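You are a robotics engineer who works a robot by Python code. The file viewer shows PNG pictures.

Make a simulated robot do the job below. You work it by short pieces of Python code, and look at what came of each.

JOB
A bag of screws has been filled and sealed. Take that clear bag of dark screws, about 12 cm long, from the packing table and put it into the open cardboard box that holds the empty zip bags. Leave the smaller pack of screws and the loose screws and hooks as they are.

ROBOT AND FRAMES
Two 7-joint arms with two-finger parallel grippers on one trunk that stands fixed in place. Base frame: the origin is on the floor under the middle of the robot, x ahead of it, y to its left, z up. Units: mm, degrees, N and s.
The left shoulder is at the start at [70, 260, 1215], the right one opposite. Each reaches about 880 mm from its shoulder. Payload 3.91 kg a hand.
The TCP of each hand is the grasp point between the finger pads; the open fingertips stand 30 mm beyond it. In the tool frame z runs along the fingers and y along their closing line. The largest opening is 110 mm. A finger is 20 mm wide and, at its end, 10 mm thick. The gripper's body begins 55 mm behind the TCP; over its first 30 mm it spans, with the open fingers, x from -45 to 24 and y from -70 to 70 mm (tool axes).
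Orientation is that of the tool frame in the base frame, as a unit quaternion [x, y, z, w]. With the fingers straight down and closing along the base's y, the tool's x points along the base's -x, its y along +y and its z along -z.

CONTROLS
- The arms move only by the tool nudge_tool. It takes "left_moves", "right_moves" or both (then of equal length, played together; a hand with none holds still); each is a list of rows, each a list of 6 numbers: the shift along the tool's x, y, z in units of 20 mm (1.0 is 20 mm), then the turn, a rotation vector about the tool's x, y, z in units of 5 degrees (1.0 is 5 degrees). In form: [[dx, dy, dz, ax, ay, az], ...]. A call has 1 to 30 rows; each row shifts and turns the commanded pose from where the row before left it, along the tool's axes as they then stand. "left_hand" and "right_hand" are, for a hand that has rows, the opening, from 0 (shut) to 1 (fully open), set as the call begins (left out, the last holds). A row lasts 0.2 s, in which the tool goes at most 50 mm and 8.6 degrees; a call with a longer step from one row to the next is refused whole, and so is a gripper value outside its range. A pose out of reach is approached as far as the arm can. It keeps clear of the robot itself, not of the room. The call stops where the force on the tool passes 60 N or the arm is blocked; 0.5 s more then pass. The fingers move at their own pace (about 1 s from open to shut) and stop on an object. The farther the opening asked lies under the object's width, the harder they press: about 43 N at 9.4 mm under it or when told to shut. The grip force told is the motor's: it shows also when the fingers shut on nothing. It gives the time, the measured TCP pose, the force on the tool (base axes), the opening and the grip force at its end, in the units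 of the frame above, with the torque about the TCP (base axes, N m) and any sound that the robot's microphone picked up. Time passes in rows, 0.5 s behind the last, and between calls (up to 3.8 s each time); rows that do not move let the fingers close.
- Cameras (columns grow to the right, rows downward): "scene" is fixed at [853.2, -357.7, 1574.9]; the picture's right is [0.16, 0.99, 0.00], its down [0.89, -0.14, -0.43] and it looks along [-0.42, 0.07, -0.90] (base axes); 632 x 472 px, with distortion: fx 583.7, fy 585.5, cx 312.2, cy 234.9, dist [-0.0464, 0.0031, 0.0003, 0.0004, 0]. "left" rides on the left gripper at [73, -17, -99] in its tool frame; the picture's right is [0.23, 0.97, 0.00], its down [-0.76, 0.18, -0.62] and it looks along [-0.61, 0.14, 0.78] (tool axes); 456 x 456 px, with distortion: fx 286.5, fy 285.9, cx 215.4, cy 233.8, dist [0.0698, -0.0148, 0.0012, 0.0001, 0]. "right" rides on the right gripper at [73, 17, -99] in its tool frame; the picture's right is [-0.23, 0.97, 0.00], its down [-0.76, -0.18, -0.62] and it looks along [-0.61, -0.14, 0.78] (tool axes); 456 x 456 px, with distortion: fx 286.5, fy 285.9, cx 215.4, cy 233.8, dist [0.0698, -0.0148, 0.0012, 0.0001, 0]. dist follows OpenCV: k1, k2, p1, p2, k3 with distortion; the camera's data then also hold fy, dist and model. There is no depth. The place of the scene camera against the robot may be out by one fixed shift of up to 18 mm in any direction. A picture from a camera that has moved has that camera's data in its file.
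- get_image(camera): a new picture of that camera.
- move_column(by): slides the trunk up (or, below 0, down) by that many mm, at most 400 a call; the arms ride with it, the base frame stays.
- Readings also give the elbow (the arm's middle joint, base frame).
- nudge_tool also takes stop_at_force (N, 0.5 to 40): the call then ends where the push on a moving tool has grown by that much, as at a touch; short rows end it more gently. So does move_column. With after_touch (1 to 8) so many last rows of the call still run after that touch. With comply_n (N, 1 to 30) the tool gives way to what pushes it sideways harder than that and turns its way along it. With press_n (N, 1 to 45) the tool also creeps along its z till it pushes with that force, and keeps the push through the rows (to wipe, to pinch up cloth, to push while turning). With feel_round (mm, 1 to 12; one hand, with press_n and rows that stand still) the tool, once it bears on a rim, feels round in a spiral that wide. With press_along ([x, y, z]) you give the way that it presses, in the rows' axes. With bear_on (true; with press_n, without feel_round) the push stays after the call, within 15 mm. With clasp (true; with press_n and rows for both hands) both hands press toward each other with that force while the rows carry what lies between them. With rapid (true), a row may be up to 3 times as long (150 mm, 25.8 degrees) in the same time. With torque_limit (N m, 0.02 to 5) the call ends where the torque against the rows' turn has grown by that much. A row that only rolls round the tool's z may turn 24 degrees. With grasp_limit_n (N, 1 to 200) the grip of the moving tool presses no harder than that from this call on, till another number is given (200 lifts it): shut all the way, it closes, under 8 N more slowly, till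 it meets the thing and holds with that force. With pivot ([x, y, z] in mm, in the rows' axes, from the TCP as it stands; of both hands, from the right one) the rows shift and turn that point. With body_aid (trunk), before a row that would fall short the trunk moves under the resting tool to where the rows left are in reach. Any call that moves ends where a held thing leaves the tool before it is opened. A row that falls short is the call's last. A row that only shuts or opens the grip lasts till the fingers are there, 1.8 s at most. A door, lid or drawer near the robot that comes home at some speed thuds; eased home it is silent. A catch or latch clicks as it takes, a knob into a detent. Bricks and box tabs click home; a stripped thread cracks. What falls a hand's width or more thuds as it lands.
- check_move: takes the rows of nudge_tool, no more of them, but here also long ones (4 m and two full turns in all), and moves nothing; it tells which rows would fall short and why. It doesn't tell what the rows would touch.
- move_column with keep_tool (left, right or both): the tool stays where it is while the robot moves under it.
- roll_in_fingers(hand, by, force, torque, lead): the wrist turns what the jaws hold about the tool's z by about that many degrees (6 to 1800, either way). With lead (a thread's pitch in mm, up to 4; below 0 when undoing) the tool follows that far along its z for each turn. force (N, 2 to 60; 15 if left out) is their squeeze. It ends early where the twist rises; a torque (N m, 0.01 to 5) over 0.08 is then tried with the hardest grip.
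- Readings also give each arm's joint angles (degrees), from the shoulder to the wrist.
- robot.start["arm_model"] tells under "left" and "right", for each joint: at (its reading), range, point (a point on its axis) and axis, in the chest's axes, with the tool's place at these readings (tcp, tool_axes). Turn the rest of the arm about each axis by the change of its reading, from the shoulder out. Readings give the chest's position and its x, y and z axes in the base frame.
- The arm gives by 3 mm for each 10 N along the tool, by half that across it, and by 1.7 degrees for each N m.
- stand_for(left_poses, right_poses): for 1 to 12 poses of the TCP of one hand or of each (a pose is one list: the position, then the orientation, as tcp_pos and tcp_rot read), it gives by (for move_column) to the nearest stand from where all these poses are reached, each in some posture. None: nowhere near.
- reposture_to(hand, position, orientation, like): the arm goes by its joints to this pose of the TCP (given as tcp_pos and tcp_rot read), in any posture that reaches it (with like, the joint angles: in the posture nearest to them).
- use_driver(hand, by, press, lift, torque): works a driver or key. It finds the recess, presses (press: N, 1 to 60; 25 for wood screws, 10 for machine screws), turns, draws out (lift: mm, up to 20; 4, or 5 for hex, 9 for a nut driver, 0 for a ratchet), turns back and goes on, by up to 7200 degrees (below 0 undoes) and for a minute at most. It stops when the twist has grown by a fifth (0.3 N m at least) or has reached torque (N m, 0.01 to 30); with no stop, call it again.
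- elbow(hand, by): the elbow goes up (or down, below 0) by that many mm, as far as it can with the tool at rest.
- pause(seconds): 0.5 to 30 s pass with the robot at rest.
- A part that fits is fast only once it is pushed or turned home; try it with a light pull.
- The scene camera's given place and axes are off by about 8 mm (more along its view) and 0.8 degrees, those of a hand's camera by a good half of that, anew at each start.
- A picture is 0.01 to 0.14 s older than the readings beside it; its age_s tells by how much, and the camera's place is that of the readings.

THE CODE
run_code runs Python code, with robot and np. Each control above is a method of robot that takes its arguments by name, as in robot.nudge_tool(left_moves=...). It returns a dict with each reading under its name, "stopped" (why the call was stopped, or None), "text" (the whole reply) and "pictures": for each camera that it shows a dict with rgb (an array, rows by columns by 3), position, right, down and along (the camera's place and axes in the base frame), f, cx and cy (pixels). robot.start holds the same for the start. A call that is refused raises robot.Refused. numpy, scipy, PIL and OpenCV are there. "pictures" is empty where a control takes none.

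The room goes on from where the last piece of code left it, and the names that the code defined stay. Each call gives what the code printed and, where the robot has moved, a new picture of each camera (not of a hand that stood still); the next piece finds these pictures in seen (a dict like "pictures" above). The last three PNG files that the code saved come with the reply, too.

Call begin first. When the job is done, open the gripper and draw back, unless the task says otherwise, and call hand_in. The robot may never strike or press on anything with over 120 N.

Request:
begin()

```text
The code runs in /workdir/runs/start0.
time_s: 0.0
left_tcp_pos: [526.3, -39.4, 1067.2]
left_tcp_rot: [0.0, 1.0, 0.0, 0.0]
left_contact_force: [-0.5, -0.7, 0.6]
left_moment: [0.01, -0.02, -0.01]
left_opening: 110.0
left_grasp_force: 0.0
left_joint angles: [126.0, -12.1, -127.4, 82.1, -48.4, 40.5, -172.4]
left_elbow: [377.8, 157.7, 1415.2]
right_tcp_pos: [388.5, -453.4, 1058.5]
right_tcp_rot: [0.0, 1.0, -0.001, 0.0]
right_contact_force: [0.1, 0.4, 0.2]
right_moment: [0.03, 0.0, -0.03]
right_opening: 109.9
right_grasp_force: 0.2
right_joint angles: [-23.0, 128.3, 14.0, 125.0, -58.2, 20.5, 143.5]
right_elbow: [189.5, -552.4, 1427.5]
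trunk travel left (down, up): [-725.0, 215.0]
chest position: [1.0, -0.7, 1215.0]
chest axes: [[1.0, 0.0002, -0.0002], [-0.0002, 1.0, 0.0003], [0.0002, -0.0003, 1.0]]
at 0 s; pictures: scene, right, left
```

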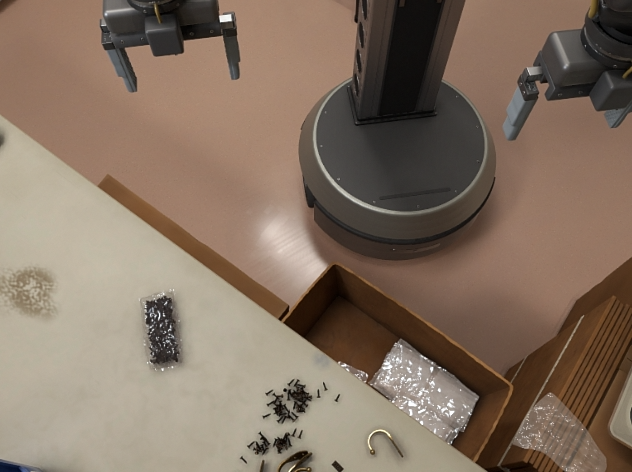

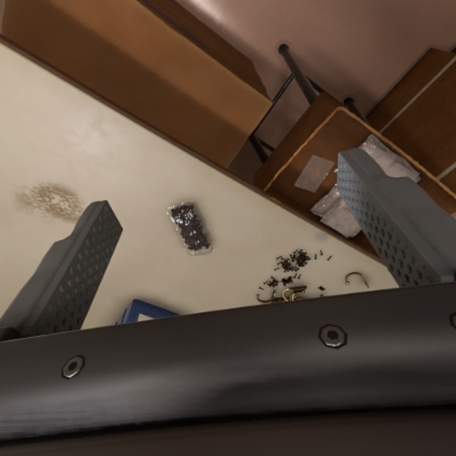

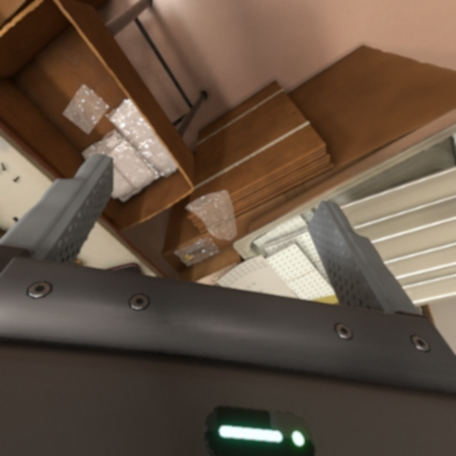

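```python
from PIL import Image
import cv2
print(robot.start.keys())
P0=robot.start['pictures']
for k,v in P0.items():
    print(k,{a:b for a,b in v.items() if a!='rgb'})
    Image.fromarray(v['rgb']).resize((v['rgb'].shape[1]*2,v['rgb'].shape[0]*2),Image.LANCZOS).save(k+'.png')
print(robot.start['arm_model'])
```

```text
dict_keys(['stopped', 'text', 'time_s', 'left_tcp_pos', 'left_tcp_rot', 'left_contact_force', 'left_moment', 'left_opening', 'left_grasp_force', 'left_joint angles', 'left_elbow', 'right_tcp_pos', 'right_tcp_rot', 'right_contact_force', 'right_moment', 'right_opening', 'right_grasp_force', 'right_joint angles', 'right_elbow', 'trunk travel left (down, up)', 'chest position', 'chest axes', 'pictures', 'arm_model'])
scene {'position': array([ 853.2, -357.7, 1574.9]), 'right': array([0.1597, 0.9872, 0.    ]), 'down': array([ 0.8926, -0.1444, -0.427 ]), 'along': array([-0.4215,  0.0682, -0.9043]), 'f': 583.7, 'cx': 312.2, 'cy': 234.9, 'fy': 585.5, 'dist': array([-0.0464,  0.0031,  0.0003,  0.0004,  0.    ]), 'model': 'radial', 'age_s': 0.032}
right {'position': array([ 314.4, -435.7, 1156.9]), 'right': array([2.279e-01, 9.737e-01, 7.000e-04]), 'down': array([ 0.7616, -0.1786,  0.623 ]), 'along': array([ 0.6068, -0.1414, -0.7822]), 'f': 286.5, 'cx': 215.4, 'cy': 233.8, 'fy': 285.9, 'dist': array([ 0.0698, -0.0148,  0.0012,  0.0001,  0.    ]), 'model': 'radial', 'age_s': 0.029}
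left {'position': array([ 455. ,  -57.7, 1165.8]), 'right': array([-2.280e-01,  9.737e-01,  6.000e-04]), 'down': array([0.762 , 0.1781, 0.6226]), 'along': array([ 0.6061,  0.1424, -0.7826]), 'f': 286.5, 'cx': 215.4, 'cy': 233.8, 'fy': 285.9, 'dist': array([ 0.0698, -0.0148,  0.0012,  0.0001,  0.    ]), 'model': 'radial', 'age_s': 0.025}
{'left': {'at': [125.96, -12.11, -127.4, 82.06, -48.4, 40.53, -172.39], 'range': [[-66.0, 170.0], [-23.0, 147.0], [-147.0, 147.0], [2.0, 144.0], [-84.0, 84.0], [-115.0, 115.0], [-172.0, 172.0]], 'point': [[69.8, 188.1, 0.0], [69.8, 260.5, 0.0], [159.6, 236.7, 65.2], [376.1, 157.0, 199.1], [475.8, -31.4, 102.2], [525.8, -38.0, 43.3], [525.8, -38.1, -11.7]], 'axis': [[0.0, -1.0, 0.0003], [-0.5873, 0.0002, 0.8094], [-0.7913, 0.2097, -0.5743], [0.5697, 0.5937, -0.5683], [-0.7531, 0.1004, -0.6502], [0.1323, 0.9912, -0.0002], [-0.0003, 0.0002, 1.0]], 'slides': [False, False, False, False, False, False, False], 'tcp': [525.9, -38.1, -146.7], 'tool_axes': [[-1.0, -0.0001, -0.0003], [-0.0001, 1.0, -0.0002], [0.0003, -0.0002, -1.0]]}, 'right': {'at': [-23.03, 128.26, 14.03, 124.95, -58.16, 20.49, 143.48], 'range': [[-66.0, 170.0], [-23.0, 147.0], [-147.0, 147.0], [2.0, 144.0], [-84.0, 84.0], [-115.0, 115.0], [-172.0, 172.0]], 'point': [[69.8, -187.5, 0.1], [69.8, -259.8, 0.1], [97.3, -349.0, 64.9], [191.4, -552.2, 209.6], [366.6, -436.6, 105.8], [388.4, -452.8, 33.1], [388.4, -452.8, -21.9]], 'axis': [[0.0, -1.0, 0.0003], [-0.9204, 0.0001, 0.3911], [0.2422, -0.785, 0.5702], [0.0748, 0.601, 0.7957], [0.7527, -0.5575, 0.3503], [0.5952, 0.8036, 0.0], [0.0003, -0.0001, -1.0]], 'slides': [False, False, False, False, False, False, False], 'tcp': [388.5, -452.8, -156.9], 'tool_axes': [[-1.0, 0.0001, -0.0003], [0.0001, 1.0, -0.0001], [0.0003, -0.0001, -1.0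]]}}
at 0 s; pictures: scene.png, right.png, left.png
```

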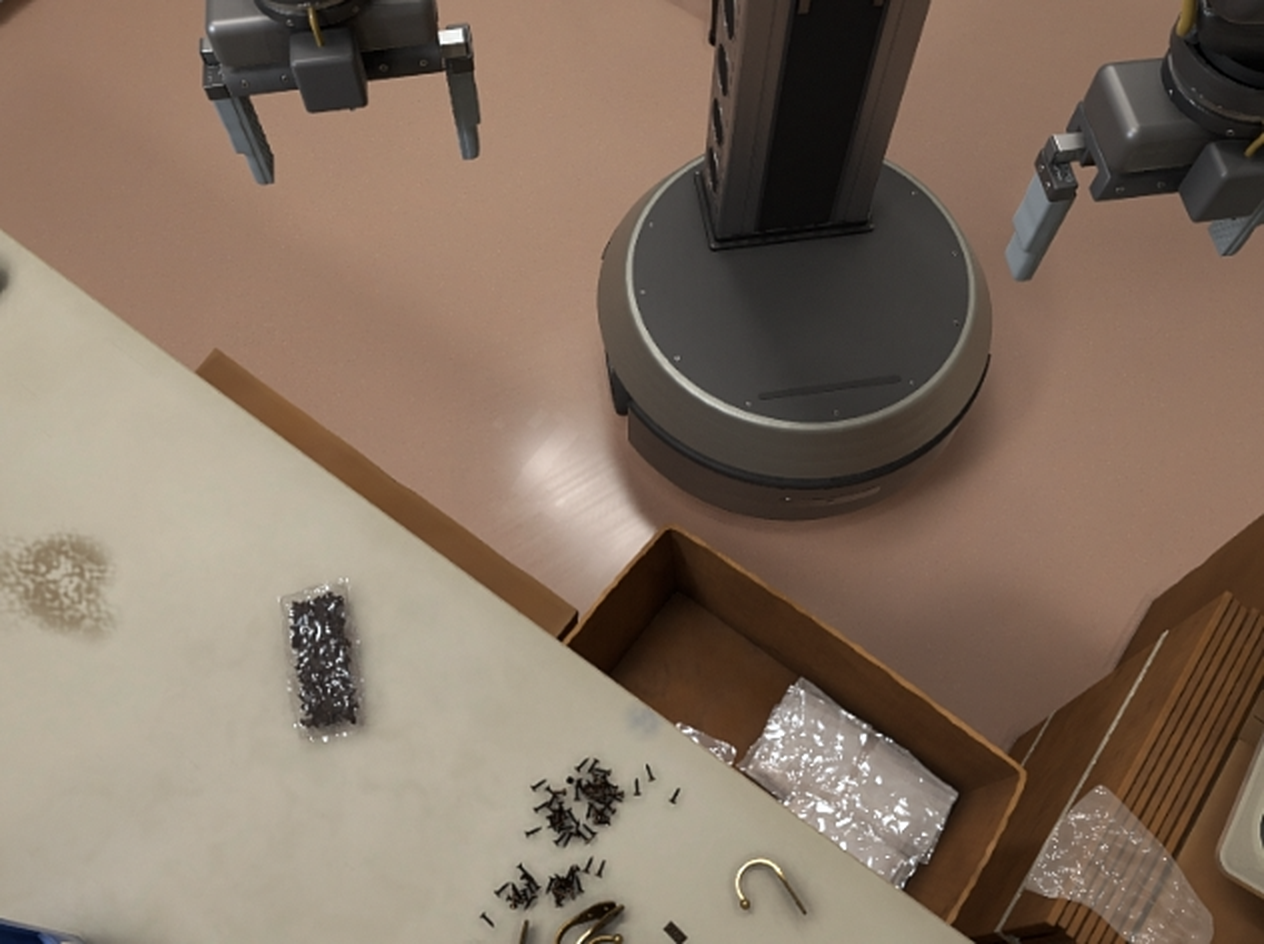

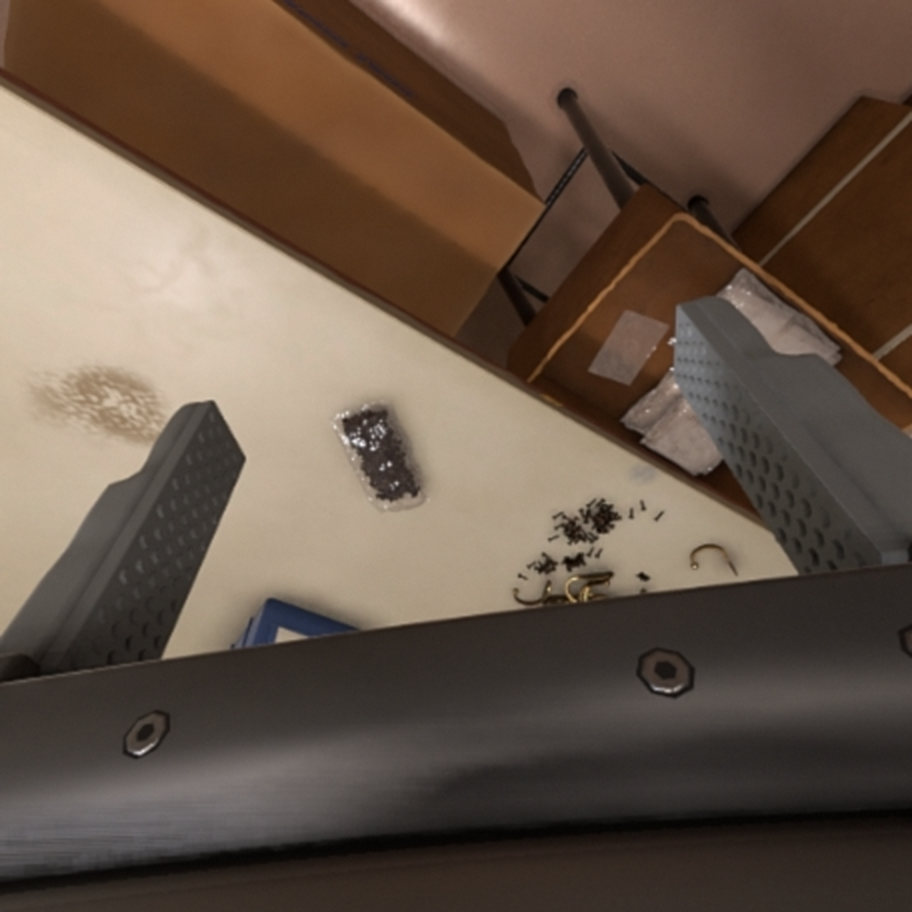

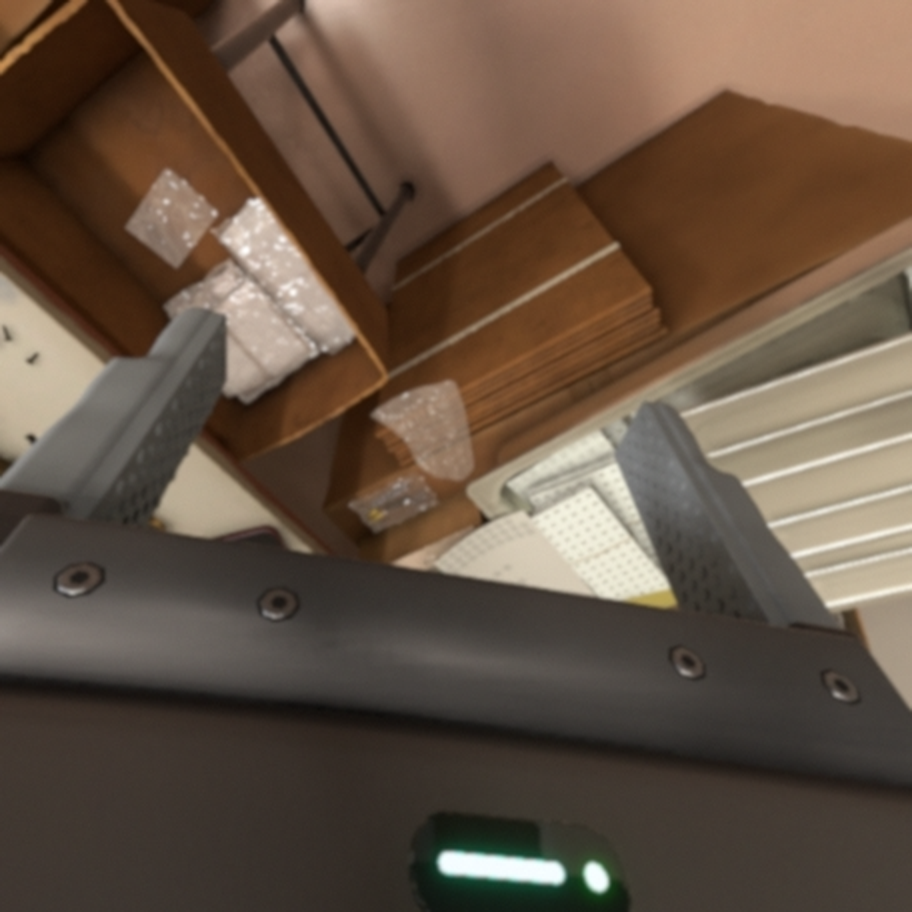

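```python
from scipy.spatial.transform import Rotation as Rot
def ray(p,u,v):
    K=np.array([[p['f'],0,p['cx']],[0,p.get('fy',p['f']),p['cy']],[0,0,1]])
    xy=cv2.undistortPoints(np.array([[[u,v]]],float),K,np.array(p['dist'],float))[0,0]
    d=np.array(p['right'])*xy[0]+np.array(p['down'])*xy[1]+np.array(p['along'])
    return np.array(p['position'],float),d/np.linalg.norm(d)
def tri(*obs):
    A=np.zeros((3,3));b=np.zeros(3);R=[]
    for p,u,v in obs:
        o,d=ray(p,u,v);M=np.eye(3)-np.outer(d,d);A+=M;b+=M@o;R.append((o,M))
    x=np.linalg.solve(A,b)
    return x.round(1),[round(float(np.linalg.norm(M@(x-o))),1) for o,M in R]
def onz(p,u,v,z):
    o,d=ray(p,u,v);return (o+d*(z-o[2])/d[2]).round(1)
def proj(p,X):
    X=np.atleast_2d(X)-p['position']
    c=np.stack([X@p['right'],X@p['down'],X@p['along']],1)
    K=np.array([[p['f'],0,p['cx']],[0,p.get('fy',p['f']),p['cy']],[0,0,1]])
    return cv2.projectPoints(c,np.zeros(3),np.zeros(3),K,np.array(p['dist'],float))[0][:,0]
S,Rr,L=P0['scene'],P0['right'],P0['left']
h=lambda a:(a-0.5)/2
def T(*o): return tri(*[(p,h(u),h(v)) for p,u,v in o])
print('bag',T((S,322,660),(Rr,379,455)))
print('bag c1',T((S,280,597),(Rr,333,415)),'c2',T((S,348,580),(Rr,388,401)),'c3',T((S,361,734),(Rr,427,502)),'c4',T((S,300,742),(Rr,381,512)))
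print('screw',T((S,675,796),(Rr,658,516),(L,33,358)))
print('hook ball',T((S,745,904),(Rr,694,566)))
print('box corner A',T((S,670,528),(Rr,682,215),(L,108,-3)))
print('box corner B',T((S,1024,771),(L,386,378)))
print('bags corner',T((S,802,679),(Rr,743,270),(L,257,198)))
print('bags corner',T((S,957,793),(L,354,339)))
```

```text
bag (array([ 589.7, -539.4,  770.3]), [5.9, 5.9])
bag c1 (array([ 539.8, -563.9,  775.6]), [3.9, 3.9]) c2 (array([ 535.6, -515.7,  778. ]), [5.8, 5.8]) c3 (array([ 648.1, -513.2,  773.7]), [4.3, 4.3]) c4 (array([ 647.5, -555.1,  776.8]), [4.8, 4.8])
screw (array([ 726.6, -306.1,  762.2]), [6.3, 7.8, 5.6])
hook ball (array([ 799.4, -274.6,  764.6]), [5.8, 5.8])
box corner A (array([ 495.3, -264.3,  664.7]), [7.9, 7.8, 10.8])
box corner B (array([733.1, -34.5, 683. ]), [2.9, 2.9])
bags corner (array([ 611.5, -174. ,  576.4]), [12.1, 20.4, 21.2])
bags corner (array([732. , -71.2, 620.8]), [3.8, 3.8])
at 0 s; pictures: none, as the robot has not moved
```

```python
last=dict(robot.start)
def pose(hd):
    return np.array(last[hd+'_tcp_pos'],float),Rot.from_quat(last[hd+'_tcp_rot'])
def down(yaw=0,tilt=None):
    R=Rot.from_euler('z',yaw,degrees=True)*Rot.from_quat([0,1,0,0])
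    return R
def rows_to(hd,p,R=None,step=30,astep=6,start=None):
    p0,R0=start if start is not None else pose(hd)
    if R is None:R=R0
    p=np.array(p,float)
    rv=(R0.inv()*R).as_rotvec()
    n=int(max(1,np.ceil(np.linalg.norm(p-p0)/step),np.ceil(np.degrees(np.linalg.norm(rv))/astep)))
    rows=[]
    for i in range(n):
        Ri=R0*Rot.from_rotvec(rv*i/n)
        rows.append(list(Ri.inv().apply((p-p0)/n)/20)+list(np.degrees(rv/n)/5))
    return [[float(x) for x in r] for r in rows]
def show(r,hd=None):
    for k in ['stopped','time_s']+[x+s for x in ([hd] if hd else ['left','right']) for s in ['_tcp_pos','_tcp_rot','_contact_force','_moment','_opening','_grasp_force','_joint angles','_elbow']]:
        if k in r: print(k,r[k],end='; ')
    print()
    for l in r['text'].split('\n'):
        if any(w in l.lower() for w in ['sound','heard','short','thud']): print('>>',l)
def upd(r):
    for k,v in r.items():
        if k!='pictures': last[k]=v
    return r
def go(hd,p,R=None,step=30,astep=6,hand=None,**kw):
    rows=rows_to(hd,p,R,step,astep)
    a={hd+'_moves':rows}
    if hand is not None:a[hd+'_hand']=hand
    r=upd(robot.nudge_tool(**a,**kw));show(r,hd);return r
def big(p,name,s=2,box=None):
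    im=Image.fromarray(p['rgb'])
    if box: im=im.crop(box)
    im.resize((im.width*s,im.height*s),Image.LANCZOS).save(name+'.png')
rows=rows_to('right',[560,-538,930],down(0))
print(robot.check_move(right_moves=rows)['text'])
```

```text
every row is in reach
at 0 s; pictures: scene
```

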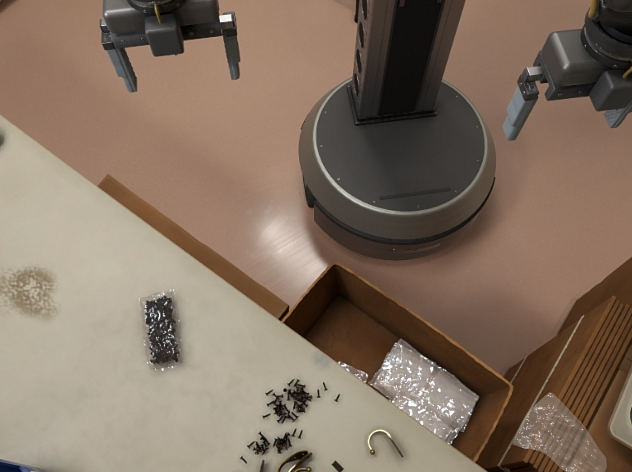

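```python
r=go('right',[600,-500,1058],down(0))
```

```text
stopped None; time_s 2.8; right_tcp_pos [601.3, -499.0, 1055.7]; right_tcp_rot [0.0, 1.0, -0.001, 0.0]; right_contact_force [-0.8, 0.3, 0.0]; right_moment [0.0, 0.02, -0.02]; right_opening 109.9; right_grasp_force 0.0; right_joint angles [-54.7, 147.2, 21.6, 68.5, -54.6, 43.5, 121.7]; right_elbow [351.9, -456.0, 1375.6];
at 3 s; pictures: scene, right
```

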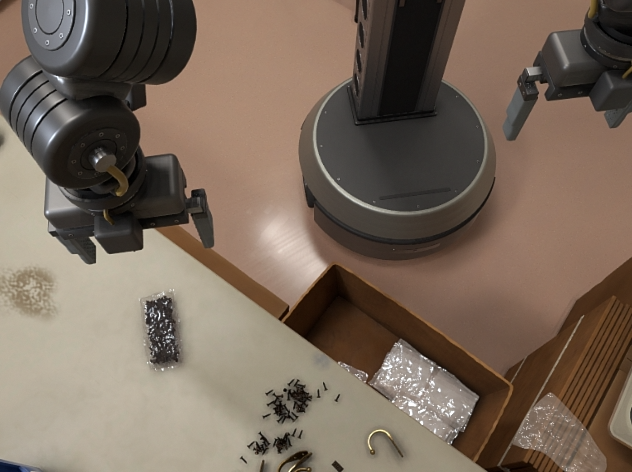

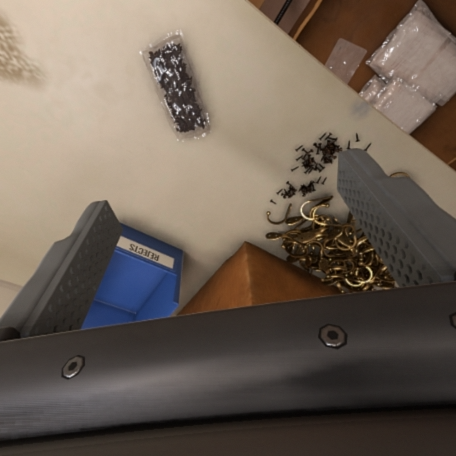

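```python
R1=seen['right'];S1=seen['scene']
big(R1,'r1',2)
r=go('right',[560,-538,900],down(0))
R2=robot.get_image(camera='right')['pictures']['right'];big(R2,'r2',2)
```

```text
stopped None; time_s 5.3; right_tcp_pos [558.8, -538.4, 900.6]; right_tcp_rot [0.0, 1.0, -0.001, 0.0]; right_contact_force [1.1, -0.2, 0.8]; right_moment [-0.03, 0.01, 0.02]; right_opening 109.9; right_grasp_force 0.1; right_joint angles [-66.0, 140.7, 14.6, 75.5, -33.9, 30.6, 129.7]; right_elbow [353.5, -498.0, 1307.6];
at 5 s; pictures: scene, right, r1.png, r2.png
```

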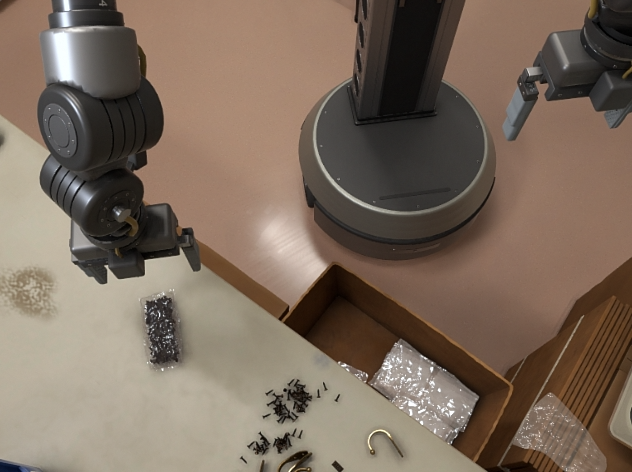

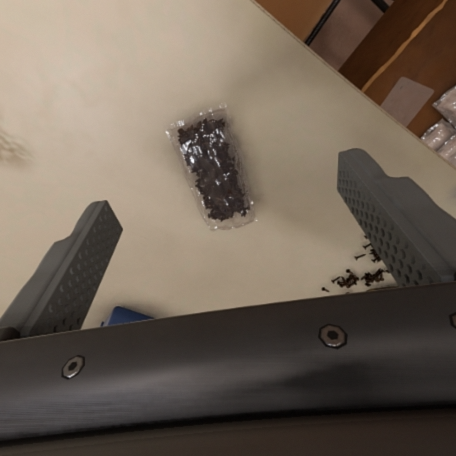

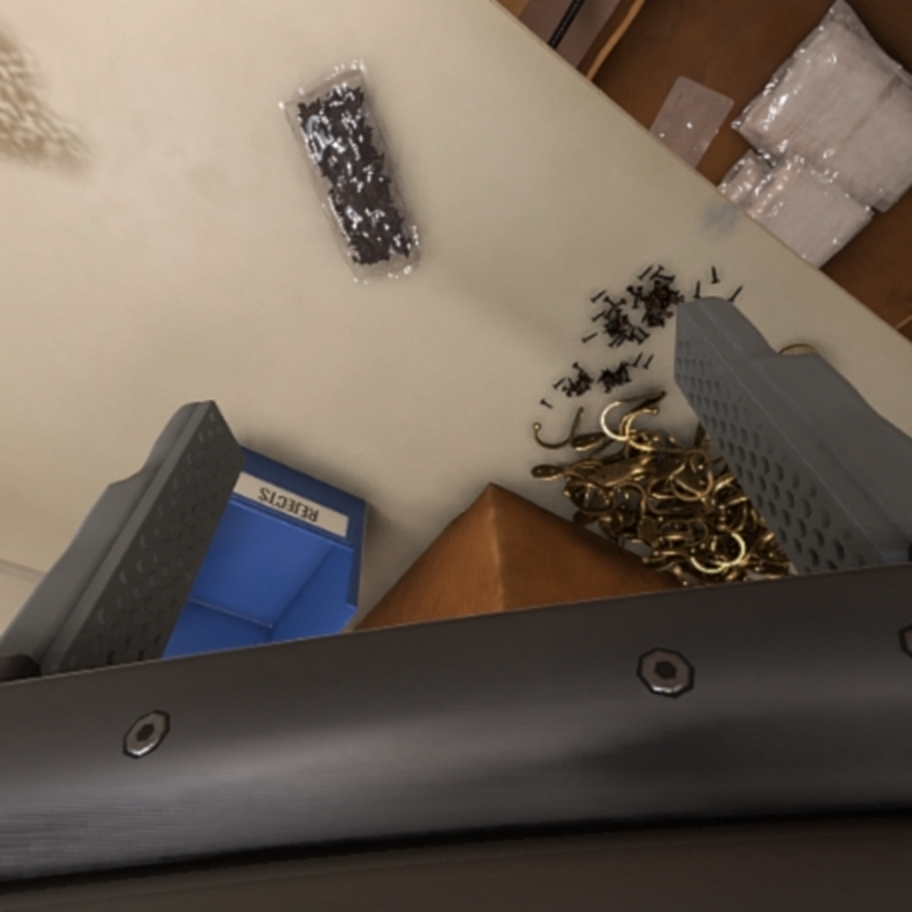

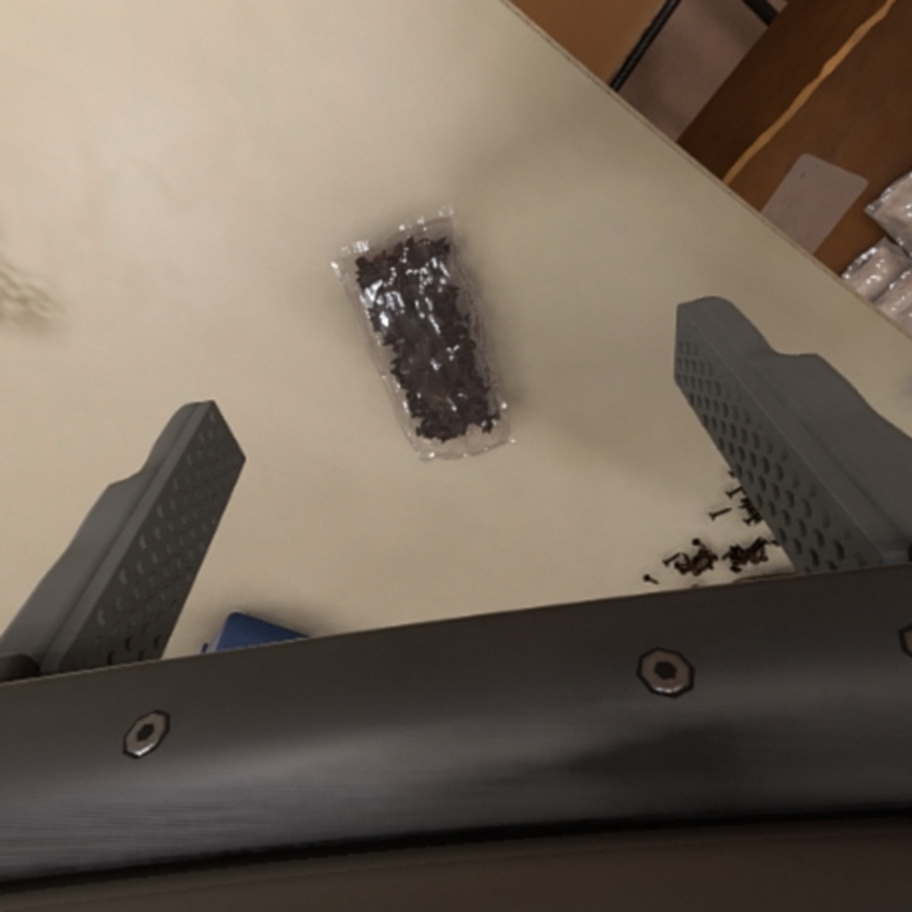

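```python
print('c1',T((Rr,333,415),(R1,281,104),(R2,333,263)))
print('c2',T((Rr,388,401),(R1,362,62),(R2,452,208)))
print('c3',T((Rr,427,502),(R1,421,265),(R2,513,441)))
print('c4',T((Rr,381,512),(R1,356,281),(R2,423,460)))
print('screw',T((Rr,523,577),(R1,546,404),(R2,650,579)))
print('screw',T((Rr,658,516),(R1,736,294)))
print('flat bag corner',T((Rr,626,310),(R1,681,76),(R2,804,153)),T((Rr,669,326),(R1,733,100),(R2,868,181)))
print('flat bag corner L',T((Rr,669,326),(R1,733,100),(R2,868,181),(L,217,214)),T((Rr,626,310),(R1,681,76),(R2,804,153),(L,168,169)))
print('pile corner',T((R1,732,125),(R2,866,209)),T((R1,838,0),(Rr,743,270)))
for z in (760,765):
  print('edge',[onz(R2,h(u),h(v),z) for u,v in [(507,0),(700,168),(912,345)]],[onz(R1,h(u),h(v),z) for u,v in [(497,0),(700,174),(912,346)]])
  print('edge L',[onz(L,h(u),h(v),z) for u,v in [(0,262),(200,447),(315,555)]])
  print('edge S',[onz(S,h(u),h(v),z) for u,v in [(0,231),(565,645),(972,943)]])
```

```text
c1 (array([ 555.1, -578.4,  753. ]), [2.6, 2.1, 4.1])
c2 (array([ 545.2, -525.8,  762.4]), [0.6, 1.4, 1.8])
c3 (array([ 656.8, -519.3,  766.2]), [1.2, 0.5, 1.6])
c4 (array([ 656.8, -564.4,  768.4]), [1.5, 0.6, 1.9])
screw (array([ 795. , -448.4,  752.7]), [1.0, 1.3, 2.1])
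screw (array([ 730.5, -311.4,  757.4]), [1.3, 1.3])
flat bag corner (array([ 632.3, -278.3,  520.5]), [0.8, 1.7, 1.3]) (array([ 662. , -232.3,  524. ]), [0.1, 1.4, 1.5])
flat bag corner L (array([ 663.6, -233.5,  527. ]), [3.0, 3.4, 1.8, 7.6]) (array([ 633.5, -279.8,  524.8]), [3.4, 3.3, 1.8, 7.5])
pile corner (array([ 679.7, -234.1,  531.9]), [0.9, 0.9]) (array([ 608.7, -162.7,  535.2]), [0.0, 0.0])
edge [array([ 491.6, -498.3,  760. ]), array([ 555.1, -435.7,  760. ]), array([ 651.1, -342.4,  760. ])] [array([ 536. , -448.6,  760. ]), array([ 645.3, -340.2,  760. ]), array([ 801.1, -186.6,  760. ])]
edge L [array([ 660.5, -311.7,  760. ]), array([ 792.1, -185.2,  760. ]), array([907.2, -73.8, 760. ])]
edge S [array([ 159.9, -796.3,  760. ]), array([ 603.7, -361.1,  760. ]), array([ 846.3, -126.5,  760. ])]
edge [array([ 491.5, -498.8,  765. ]), array([ 553.7, -437.5,  765. ]), array([ 647.7, -346.1,  765. ])] [array([ 535.9, -449. ,  765. ]), array([ 643.8, -342. ,  765. ]), array([ 797.6, -190.4,  765. ])]
edge L [array([ 658. , -308.6,  765. ]), array([ 787.9, -183.6,  765. ]), array([901.7, -73.6, 765. ])]
edge S [array([ 164.2, -793.6,  765. ]), array([ 605.2, -361.1,  765. ]), array([ 846.3, -127.9,  765. ])]
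at 5 s; pictures: none, as the robot has not moved
```

```python
rows=rows_to('left',[380,100,1130],down(0))
print(robot.check_move(left_moves=rows)['text'])
r=go('left',[380,100,1130],down(0))
L1=robot.get_image(camera='left')['pictures']['left'];big(L1,'l1',2)
```

```text
every row is in reach
stopped None; time_s 7.4; left_tcp_pos [379.7, 101.7, 1130.0]; left_tcp_rot [0.0, 1.0, -0.001, 0.001]; left_contact_force [0.0, 0.2, -0.7]; left_moment [0.0, 0.04, -0.03]; left_opening 110.0; left_grasp_force 0.1; left_joint angles [141.4, 13.7, -116.7, 127.4, -49.2, 32.1, -156.4]; left_elbow [314.8, 324.5, 1499.3];
at 7 s; pictures: scene, left, l1.png
```

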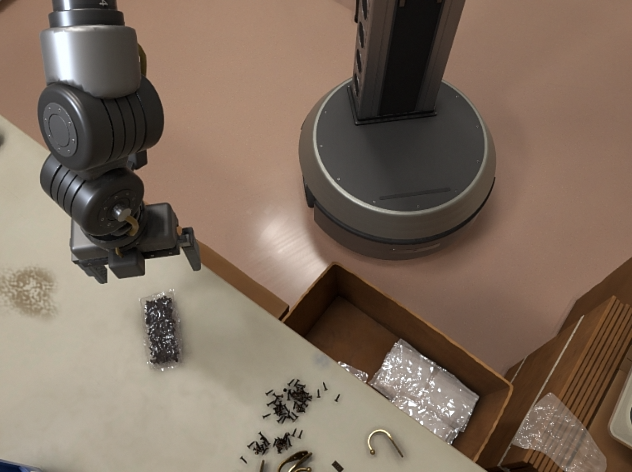

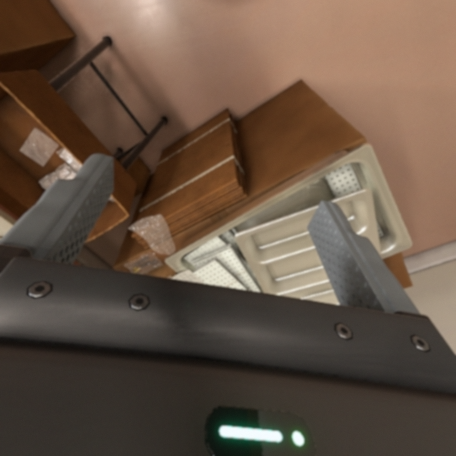

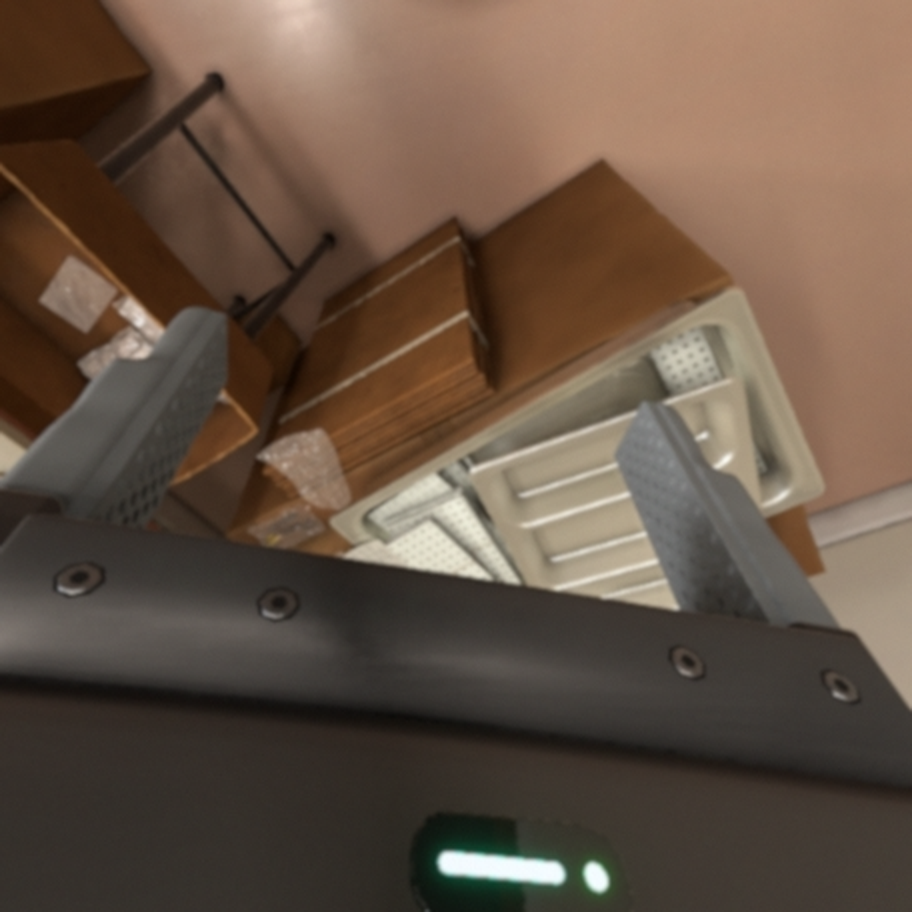

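```python
rows=rows_to('right',[480,-290,950],down(0))
print(robot.check_move(right_moves=rows)['text'])
r=go('right',[480,-290,950],down(0))
R3=robot.get_image(camera='right')['pictures']['right'];big(R3,'r3',2)
```

```text
every row is in reach
stopped None; time_s 9.9; right_tcp_pos [479.6, -292.0, 951.5]; right_tcp_rot [0.001, 1.0, 0.003, 0.001]; right_contact_force [-0.1, -0.5, -0.4]; right_moment [0.0, -0.03, -0.01]; right_opening 109.9; right_grasp_force 0.1; right_joint angles [-60.9, 146.5, 41.6, 115.6, -52.0, 9.2, 164.9]; right_elbow [368.1, -453.1, 1356.3];
at 10 s; pictures: scene, right, r3.png
```

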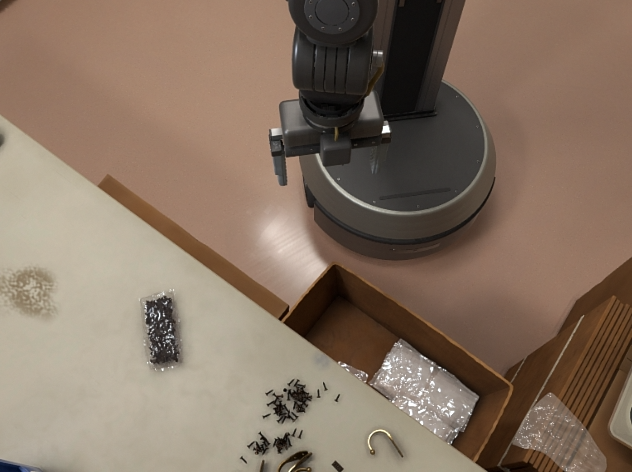

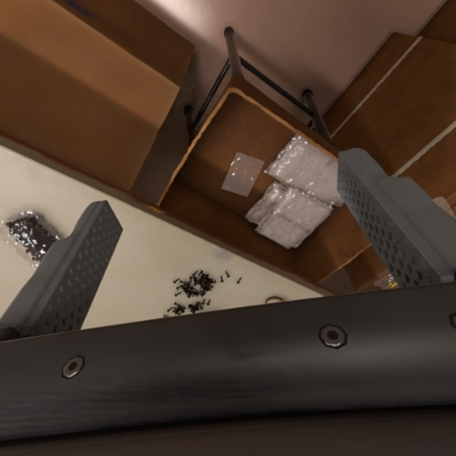

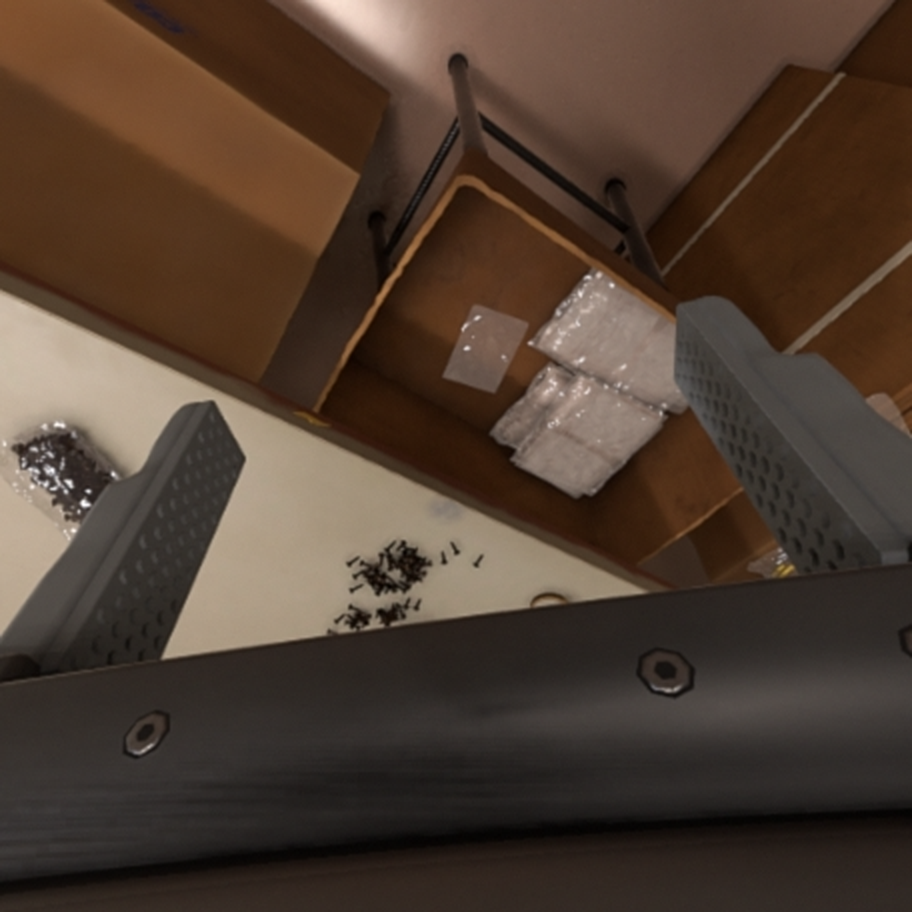

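```python
print('A',T((Rr,682,215),(R3,464,177)),T((Rr,682,215),(R3,464,177),(L,108,-3)))
print('B',T((L,386,378),(L1,255,432)),T((S,1024,771),(L,386,378),(L1,255,432)))
print('flat',T((Rr,626,310),(R1,681,76),(R2,804,153),(R3,474,304)),T((Rr,669,326),(R1,733,100),(R2,868,181),(R3,528,323)))
print('screw',T((Rr,658,516),(R1,736,294),(R3,478,561)))
def sl(p): # s across toward table, l along
    return np.round([(p[0]-p[1])/2**.5,(p[0]+p[1])/2**.5,p[2]],0)
for z in (660,675):
  print('near rim',[sl(onz(R3,h(u),h(v),z)) for u,v in [(464,177),(560,240),(670,316)]],'end',[sl(onz(R3,h(u),h(v),z)) for u,v in [(420,235),(375,305),(316,410)]],'other end',[sl(onz(R3,h(u),h(v),z)) for u,v in [(740,490),(640,563)]])
  print('Rr rim',[sl(onz(Rr,h(u),h(v),z)) for u,v in [(682,215),(800,303),(908,393),(600,297),(530,380)]])
  print('S rim',[sl(onz(S,h(u),h(v),z)) for u,v in [(670,528),(850,646),(1024,771),(565,643),(950,922)]])
print('edge',[sl(onz(R3,h(u),h(v),757)) for u,v in [(0,288),(400,474),(640,590)]])
print('floor',[sl(onz(R3,h(u),h(v),522)) for u,v in [(474,304),(528,323),(494,392),(444,377),(352,358),(530,343),(592,270),(490,433),(550,362)]])
print('floorS',[sl(onz(S,h(u),h(v),522)) for u,v in [(677,592),(802,679),(612,673)]])
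```

```text
A (array([ 489.4, -271.6,  666.5]), [0.5, 0.5]) (array([ 499.2, -268.7,  647.9]), [5.1, 5.8, 8.6])
B (array([747.8, -35. , 657.3]), [1.8, 1.8]) (array([733.7, -32.4, 678.8]), [2.1, 4.6, 2.6])
flat (array([ 630.4, -280.5,  525.3]), [0.9, 2.2, 1.7, 1.7]) (array([ 660.9, -233.6,  526.1]), [0.7, 1.2, 1.7, 1.1])
screw (array([ 729.7, -311.9,  757.8]), [1.0, 1.8, 0.9])
near rim [array([540., 155., 660.]), array([537., 230., 660.]), array([537., 331., 660.])] end [array([583., 150., 660.]), array([640., 147., 660.]), array([742., 149., 660.])] other end [array([622., 505., 660.]), array([739., 500., 660.])]
Rr rim [array([538., 157., 660.]), array([537., 301., 660.]), array([543., 466., 660.]), array([622., 148., 660.]), array([721., 147., 660.])]
S rim [array([527., 160., 660.]), array([526., 338., 660.]), array([533., 501., 660.]), array([660., 149., 660.]), array([664., 508., 660.])]
near rim [array([537., 153., 675.]), array([535., 225., 675.]), array([535., 321., 675.])] end [array([579., 148., 675.]), array([634., 145., 675.]), array([732., 147., 675.])] other end [array([617., 489., 675.]), array([729., 485., 675.])]
Rr rim [array([537., 150., 675.]), array([537., 289., 675.]), array([543., 450., 675.]), array([619., 141., 675.]), array([715., 140., 675.])]
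S rim [array([533., 163., 675.]), array([532., 338., 675.]), array([539., 498., 675.]), array([663., 152., 675.]), array([667., 505., 675.])]
edge [array([694., -30., 757.]), array([694., 203., 757.]), array([697., 421., 757.])]
floor [array([645., 247., 522.]), array([634., 303., 522.]), array([714., 320., 522.]), array([727., 265., 522.]), array([758., 173., 522.]), array([649., 317., 522.]), array([563., 321., 522.]), array([760., 348., 522.]), array([656., 348., 522.])]
floorS [array([528., 174., 522.]), array([530., 316., 522.]), array([627., 171., 522.])]
at 10 s; pictures: none, as the robot has not moved
```

```python
sh=np.array([1,-1,0])/2**.5; lh=np.array([1,1,0])/2**.5
def SL(s,l,z): return sh*s+lh*l+np.array([0,0,z])
def Rplace(t,yaw=225): return Rot.from_rotvec(-np.radians(t)*lh)*down(yaw)
p0=pose('right')[0]
rows=rows_to('right',p0,down(90),astep=8)+rows_to('right',p0,down(180),astep=8,start=(p0,down(90)))
print(len(rows),robot.check_move(right_moves=rows)['text'])
r=upd(robot.nudge_tool(right_moves=rows,right_hand=0.45));show(r,'right')
print(robot.stand_for(right_poses=[list(SL(630,240,555))+list(Rplace(12).as_quat()),list(SL(580,240,800))+list(Rplace(12).as_quat()),[603,-546,785]+list(down(183).as_quat())])['text'])
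S2=robot.get_image(camera='scene')['pictures']['scene'];big(S2,'s2',4,(230,0,450,220))
```

```text
24 every row is in reach
stopped None; time_s 15.1; right_tcp_pos [479.7, -288.6, 951.1]; right_tcp_rot [1.0, 0.002, -0.001, 0.002]; right_contact_force [-0.2, 0.2, 0.0]; right_moment [0.02, -0.01, -0.03]; right_opening 49.3; right_grasp_force 0.1; right_joint angles [-61.6, 146.7, 42.7, 115.1, -53.3, 9.3, -15.2]; right_elbow [368.4, -449.4, 1349.8]; 
by: -300.0
at 15 s; pictures: scene, right, s2.png
```

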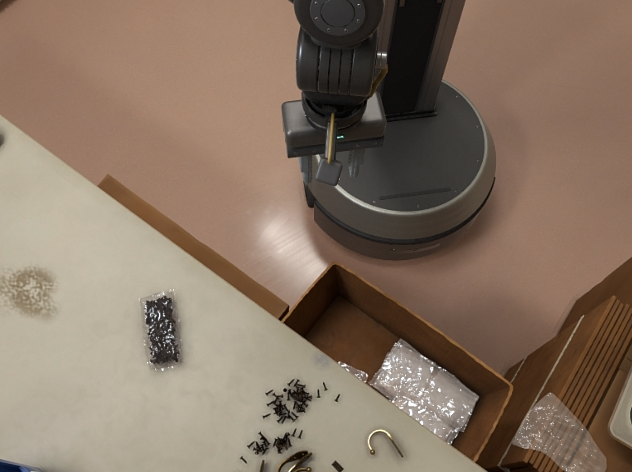

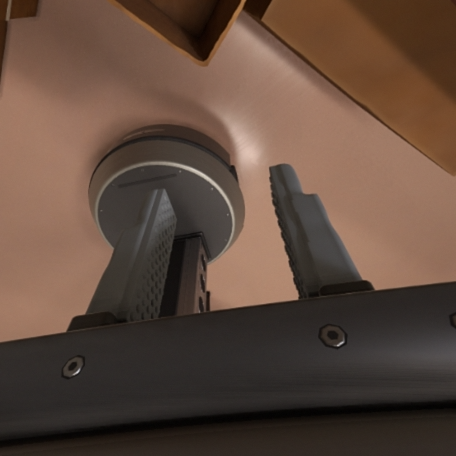

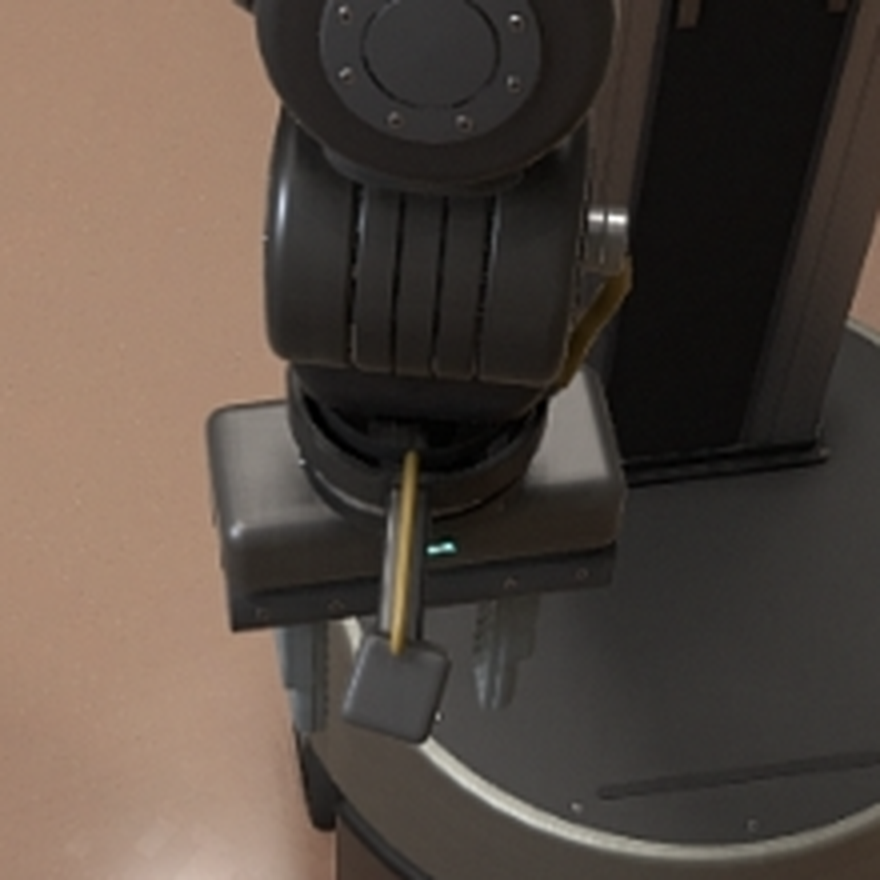

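```python
r=upd(robot.move_column(by=-300,keep_tool='right'));show(r);print(r['chest position'])
def path(hd,wps,step=200,astep=45):
    st=pose(hd);rows=[]
    for p,R in wps:
        rows+=rows_to(hd,p,R,step,astep,start=st);st=(np.array(p,float),R)
    return rows
wps=[([603,-546,900],down(183)),([603,-546,785],down(183)),([603,-546,860],down(183)),(SL(590,240,860),Rplace(10)),(SL(630,240,555),Rplace(10))]
print(robot.check_move(right_moves=path('right',wps))['text'])
```

```text
stopped None; time_s 19.1; left_tcp_pos [380.3, 101.9, 895.1]; left_tcp_rot [0.0, 1.0, 0.0, 0.0]; left_contact_force [-0.2, 0.2, -0.2]; left_moment [-0.01, -0.02, 0.0]; left_opening 110.0; left_grasp_force 0.0; left_joint angles [141.3, 13.5, -116.9, 127.4, -49.1, 32.1, -156.3]; left_elbow [316.3, 322.5, 1263.6]; right_tcp_pos [480.7, -289.8, 951.5]; right_tcp_rot [1.0, 0.002, -0.001, 0.002]; right_contact_force [0.7, 0.4, -0.2]; right_moment [-0.06, 0.02, 0.0]; right_opening 49.3; right_grasp_force 0.0; right_joint angles [-37.8, 146.8, 54.1, 107.2, -75.1, 39.0, -24.8]; right_elbow [287.9, -445.2, 1231.5]; 
[0.8, 0.1, 981.2]
right hand would fall short: row 2, 6, 7, 8 (row 2: joint 2, 5 at its end (1 is at the shoulder); short by 24.0 mm and 0.0 degrees; another posture of the arm reaches the last pose; with body_aid the robot looks for a place from which the rows are in reach)
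at 19 s; pictures: scene, left
```

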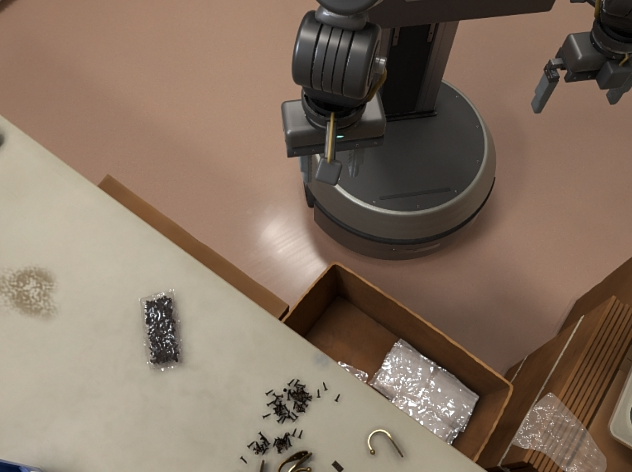

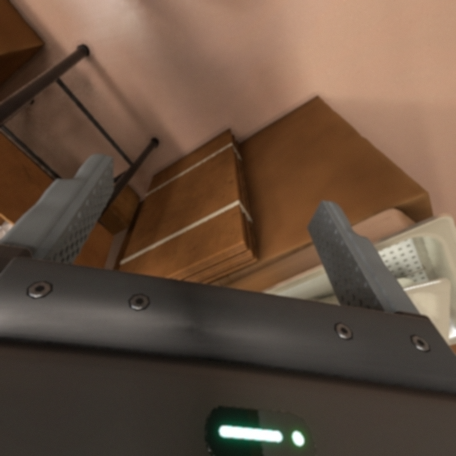

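```python
print(r['text'])
from scipy.optimize import least_squares
AM=robot.start['arm_model']['right']
rng_=np.array(AM['range']);at=np.array(AM['at']);PT=np.array(AM['point']);AX=np.array(AM['axis']);AX/=np.linalg.norm(AX,axis=1)[:,None]
def fk(q,cz):
    R=np.eye(3);t=np.zeros(3);pts=[];axs=[]
    for i in range(7):
        pts.append(R@PT[i]+t);axs.append(R@AX[i])
        Ri=Rot.from_rotvec(AX[i]*np.radians(q[i]-at[i])).as_matrix()
        t=R@(PT[i]-Ri@PT[i])+t;R=R@Ri
    o=np.array([1,0,cz])
    return R@np.array(AM['tcp'])+t+o,R@np.array(AM['tool_axes']).T,np.array(pts)+o,np.array(axs)
print(fk(last['right_joint angles'],981.2)[:3])
mid=rng_.mean(1);half=(rng_[:,1]-rng_[:,0])/2
def ik(p,R,cz,q0,w=3):
    def f(q):
        a,b,_,_=fk(q,cz)
        return np.r_[a-p,300*Rot.from_matrix(b@R.as_matrix().T).as_rotvec(),w*((q-mid)/half)**3]
    s=least_squares(f,np.clip(q0,rng_[:,0]+.1,rng_[:,1]-.1),bounds=(rng_[:,0],rng_[:,1]),max_nfev=80)
    return s.x,np.linalg.norm(s.fun[:6])
rs=np.random.RandomState(0)
for cz in (980,900):
  for nm,(p,R) in dict(grasp=(np.array([603,-546,785]),down(183)),above=(SL(590,240,850),Rplace(10)),place=(SL(630,240,555),Rplace(10))).items():
    out=[]
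    for k in range(14):
        q,e=ik(p,R,cz,rs.uniform(rng_[:,0],rng_[:,1]))
        if e<2 and not any(np.abs(q-o).max()<12 for o in out):
            out.append(q);print(cz,nm,q.round(0),round(e,1),'elbow',fk(q,cz)[2][3].round(0),'margin',np.minimum(q-rng_[:,0],rng_[:,1]-q).min().round(0))
```

```text
time_s: 19.1
left_tcp_pos: [380.3, 101.9, 895.1]
left_tcp_rot: [0.0, 1.0, 0.0, 0.0]
left_contact_force: [-0.2, 0.2, -0.2]
left_moment: [-0.01, -0.02, 0.0]
left_opening: 110.0
left_grasp_force: 0.0
left_joint angles: [141.3, 13.5, -116.9, 127.4, -49.1, 32.1, -156.3]
left_elbow: [316.3, 322.5, 1263.6]
right_tcp_pos: [480.7, -289.8, 951.5]
right_tcp_rot: [1.0, 0.002, -0.001, 0.002]
right_contact_force: [0.7, 0.4, -0.2]
right_moment: [-0.06, 0.02, 0.0]
right_opening: 49.3
right_grasp_force: 0.0
right_joint angles: [-37.8, 146.8, 54.1, 107.2, -75.1, 39.0, -24.8]
right_elbow: [287.9, -445.2, 1231.5]
right hand out of reach, approached as far as the arm can: row 1
trunk travel left (down, up): [-490.0, 450.0]
chest position: [0.8, 0.1, 981.2]
chest axes: [[1.0, 0.0, -0.0001], [0.0, 1.0, 0.0001], [0.0001, -0.0001, 1.0]]
(array([ 481.09436953, -289.54669342,  953.17217345]), array([[ 0.99999691,  0.00143874, -0.00205158],
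       [ 0.00143051, -0.999991  , -0.00399547],
       [-0.0020573 ,  0.00399249, -0.99998996]]), array([[  70.8       , -187.5       ,  981.3       ],
       [  70.79447036, -259.79999978,  981.3007167 ],
       [ 129.04496693, -321.99151582, 1056.47401638],
       [ 287.58681104, -445.90815075, 1231.38053784],
       [ 437.36086738, -268.07733756, 1203.50987359],
       [ 481.5609257 , -288.7759704 , 1143.17007377],
       [ 481.43081234, -288.99371398, 1088.1706587 ]]))
980 grasp [-60. 146.  17.  62. -49.  46. -64.] 0.1 elbow [ 360. -466. 1114.] margin 1.0
980 grasp [ 112.   39. -138.   51.  -74.   34.  -83.] 0.1 elbow [ 365. -480. 1075.] margin 9.0
980 grasp [112.  15. 129.  57.  62.  41.  11.] 0.0 elbow [ 410. -384. 1096.] margin 18.0
980 above [ 126.   20. -129.   93.  -68.   22.  -68.] 0.0 elbow [ 378. -368. 1176.] margin 16.0
980 place [  83.   23. -113.   69.  -64.   -8.  -87.] 0.0 elbow [ 426. -381.  922.] margin 20.0
980 place [  34.    7.  -22.   75.   40. -103.  112.] 0.0 elbow [ 304. -294.  682.] margin 12.0
900 grasp [-59. 147.  28.  49. -74.  48. -85.] 1.3 elbow [ 363. -454. 1046.] margin 0.0
900 grasp [121.  17. 133.  56.  60.  53.  11.] 0.0 elbow [ 385. -394. 1065.] margin 14.0
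900 above [141. -23. 147.  92.  44.  41. -23.] 0.1 elbow [ 314. -127. 1160.] margin 0.0
900 above [ 135.   17. -133.   88.  -69.   33.  -73.] 0.0 elbow [ 347. -349. 1145.] margin 14.0
900 place [  36.    7.  -14.   86.   15. -115.  130.] 0.2 elbow [ 315. -301.  613.] margin 0.0
900 place [  95.   24. -120.   79.  -65.   -0.  -79.] 0.0 elbow [ 427. -389.  916.] margin 19.0
900 place [103. -23. 138.  84.  38.  12. -20.] 0.1 elbow [ 424. -131.  957.] margin 0.0
at 19 s; pictures: none, as the robot has not moved
```

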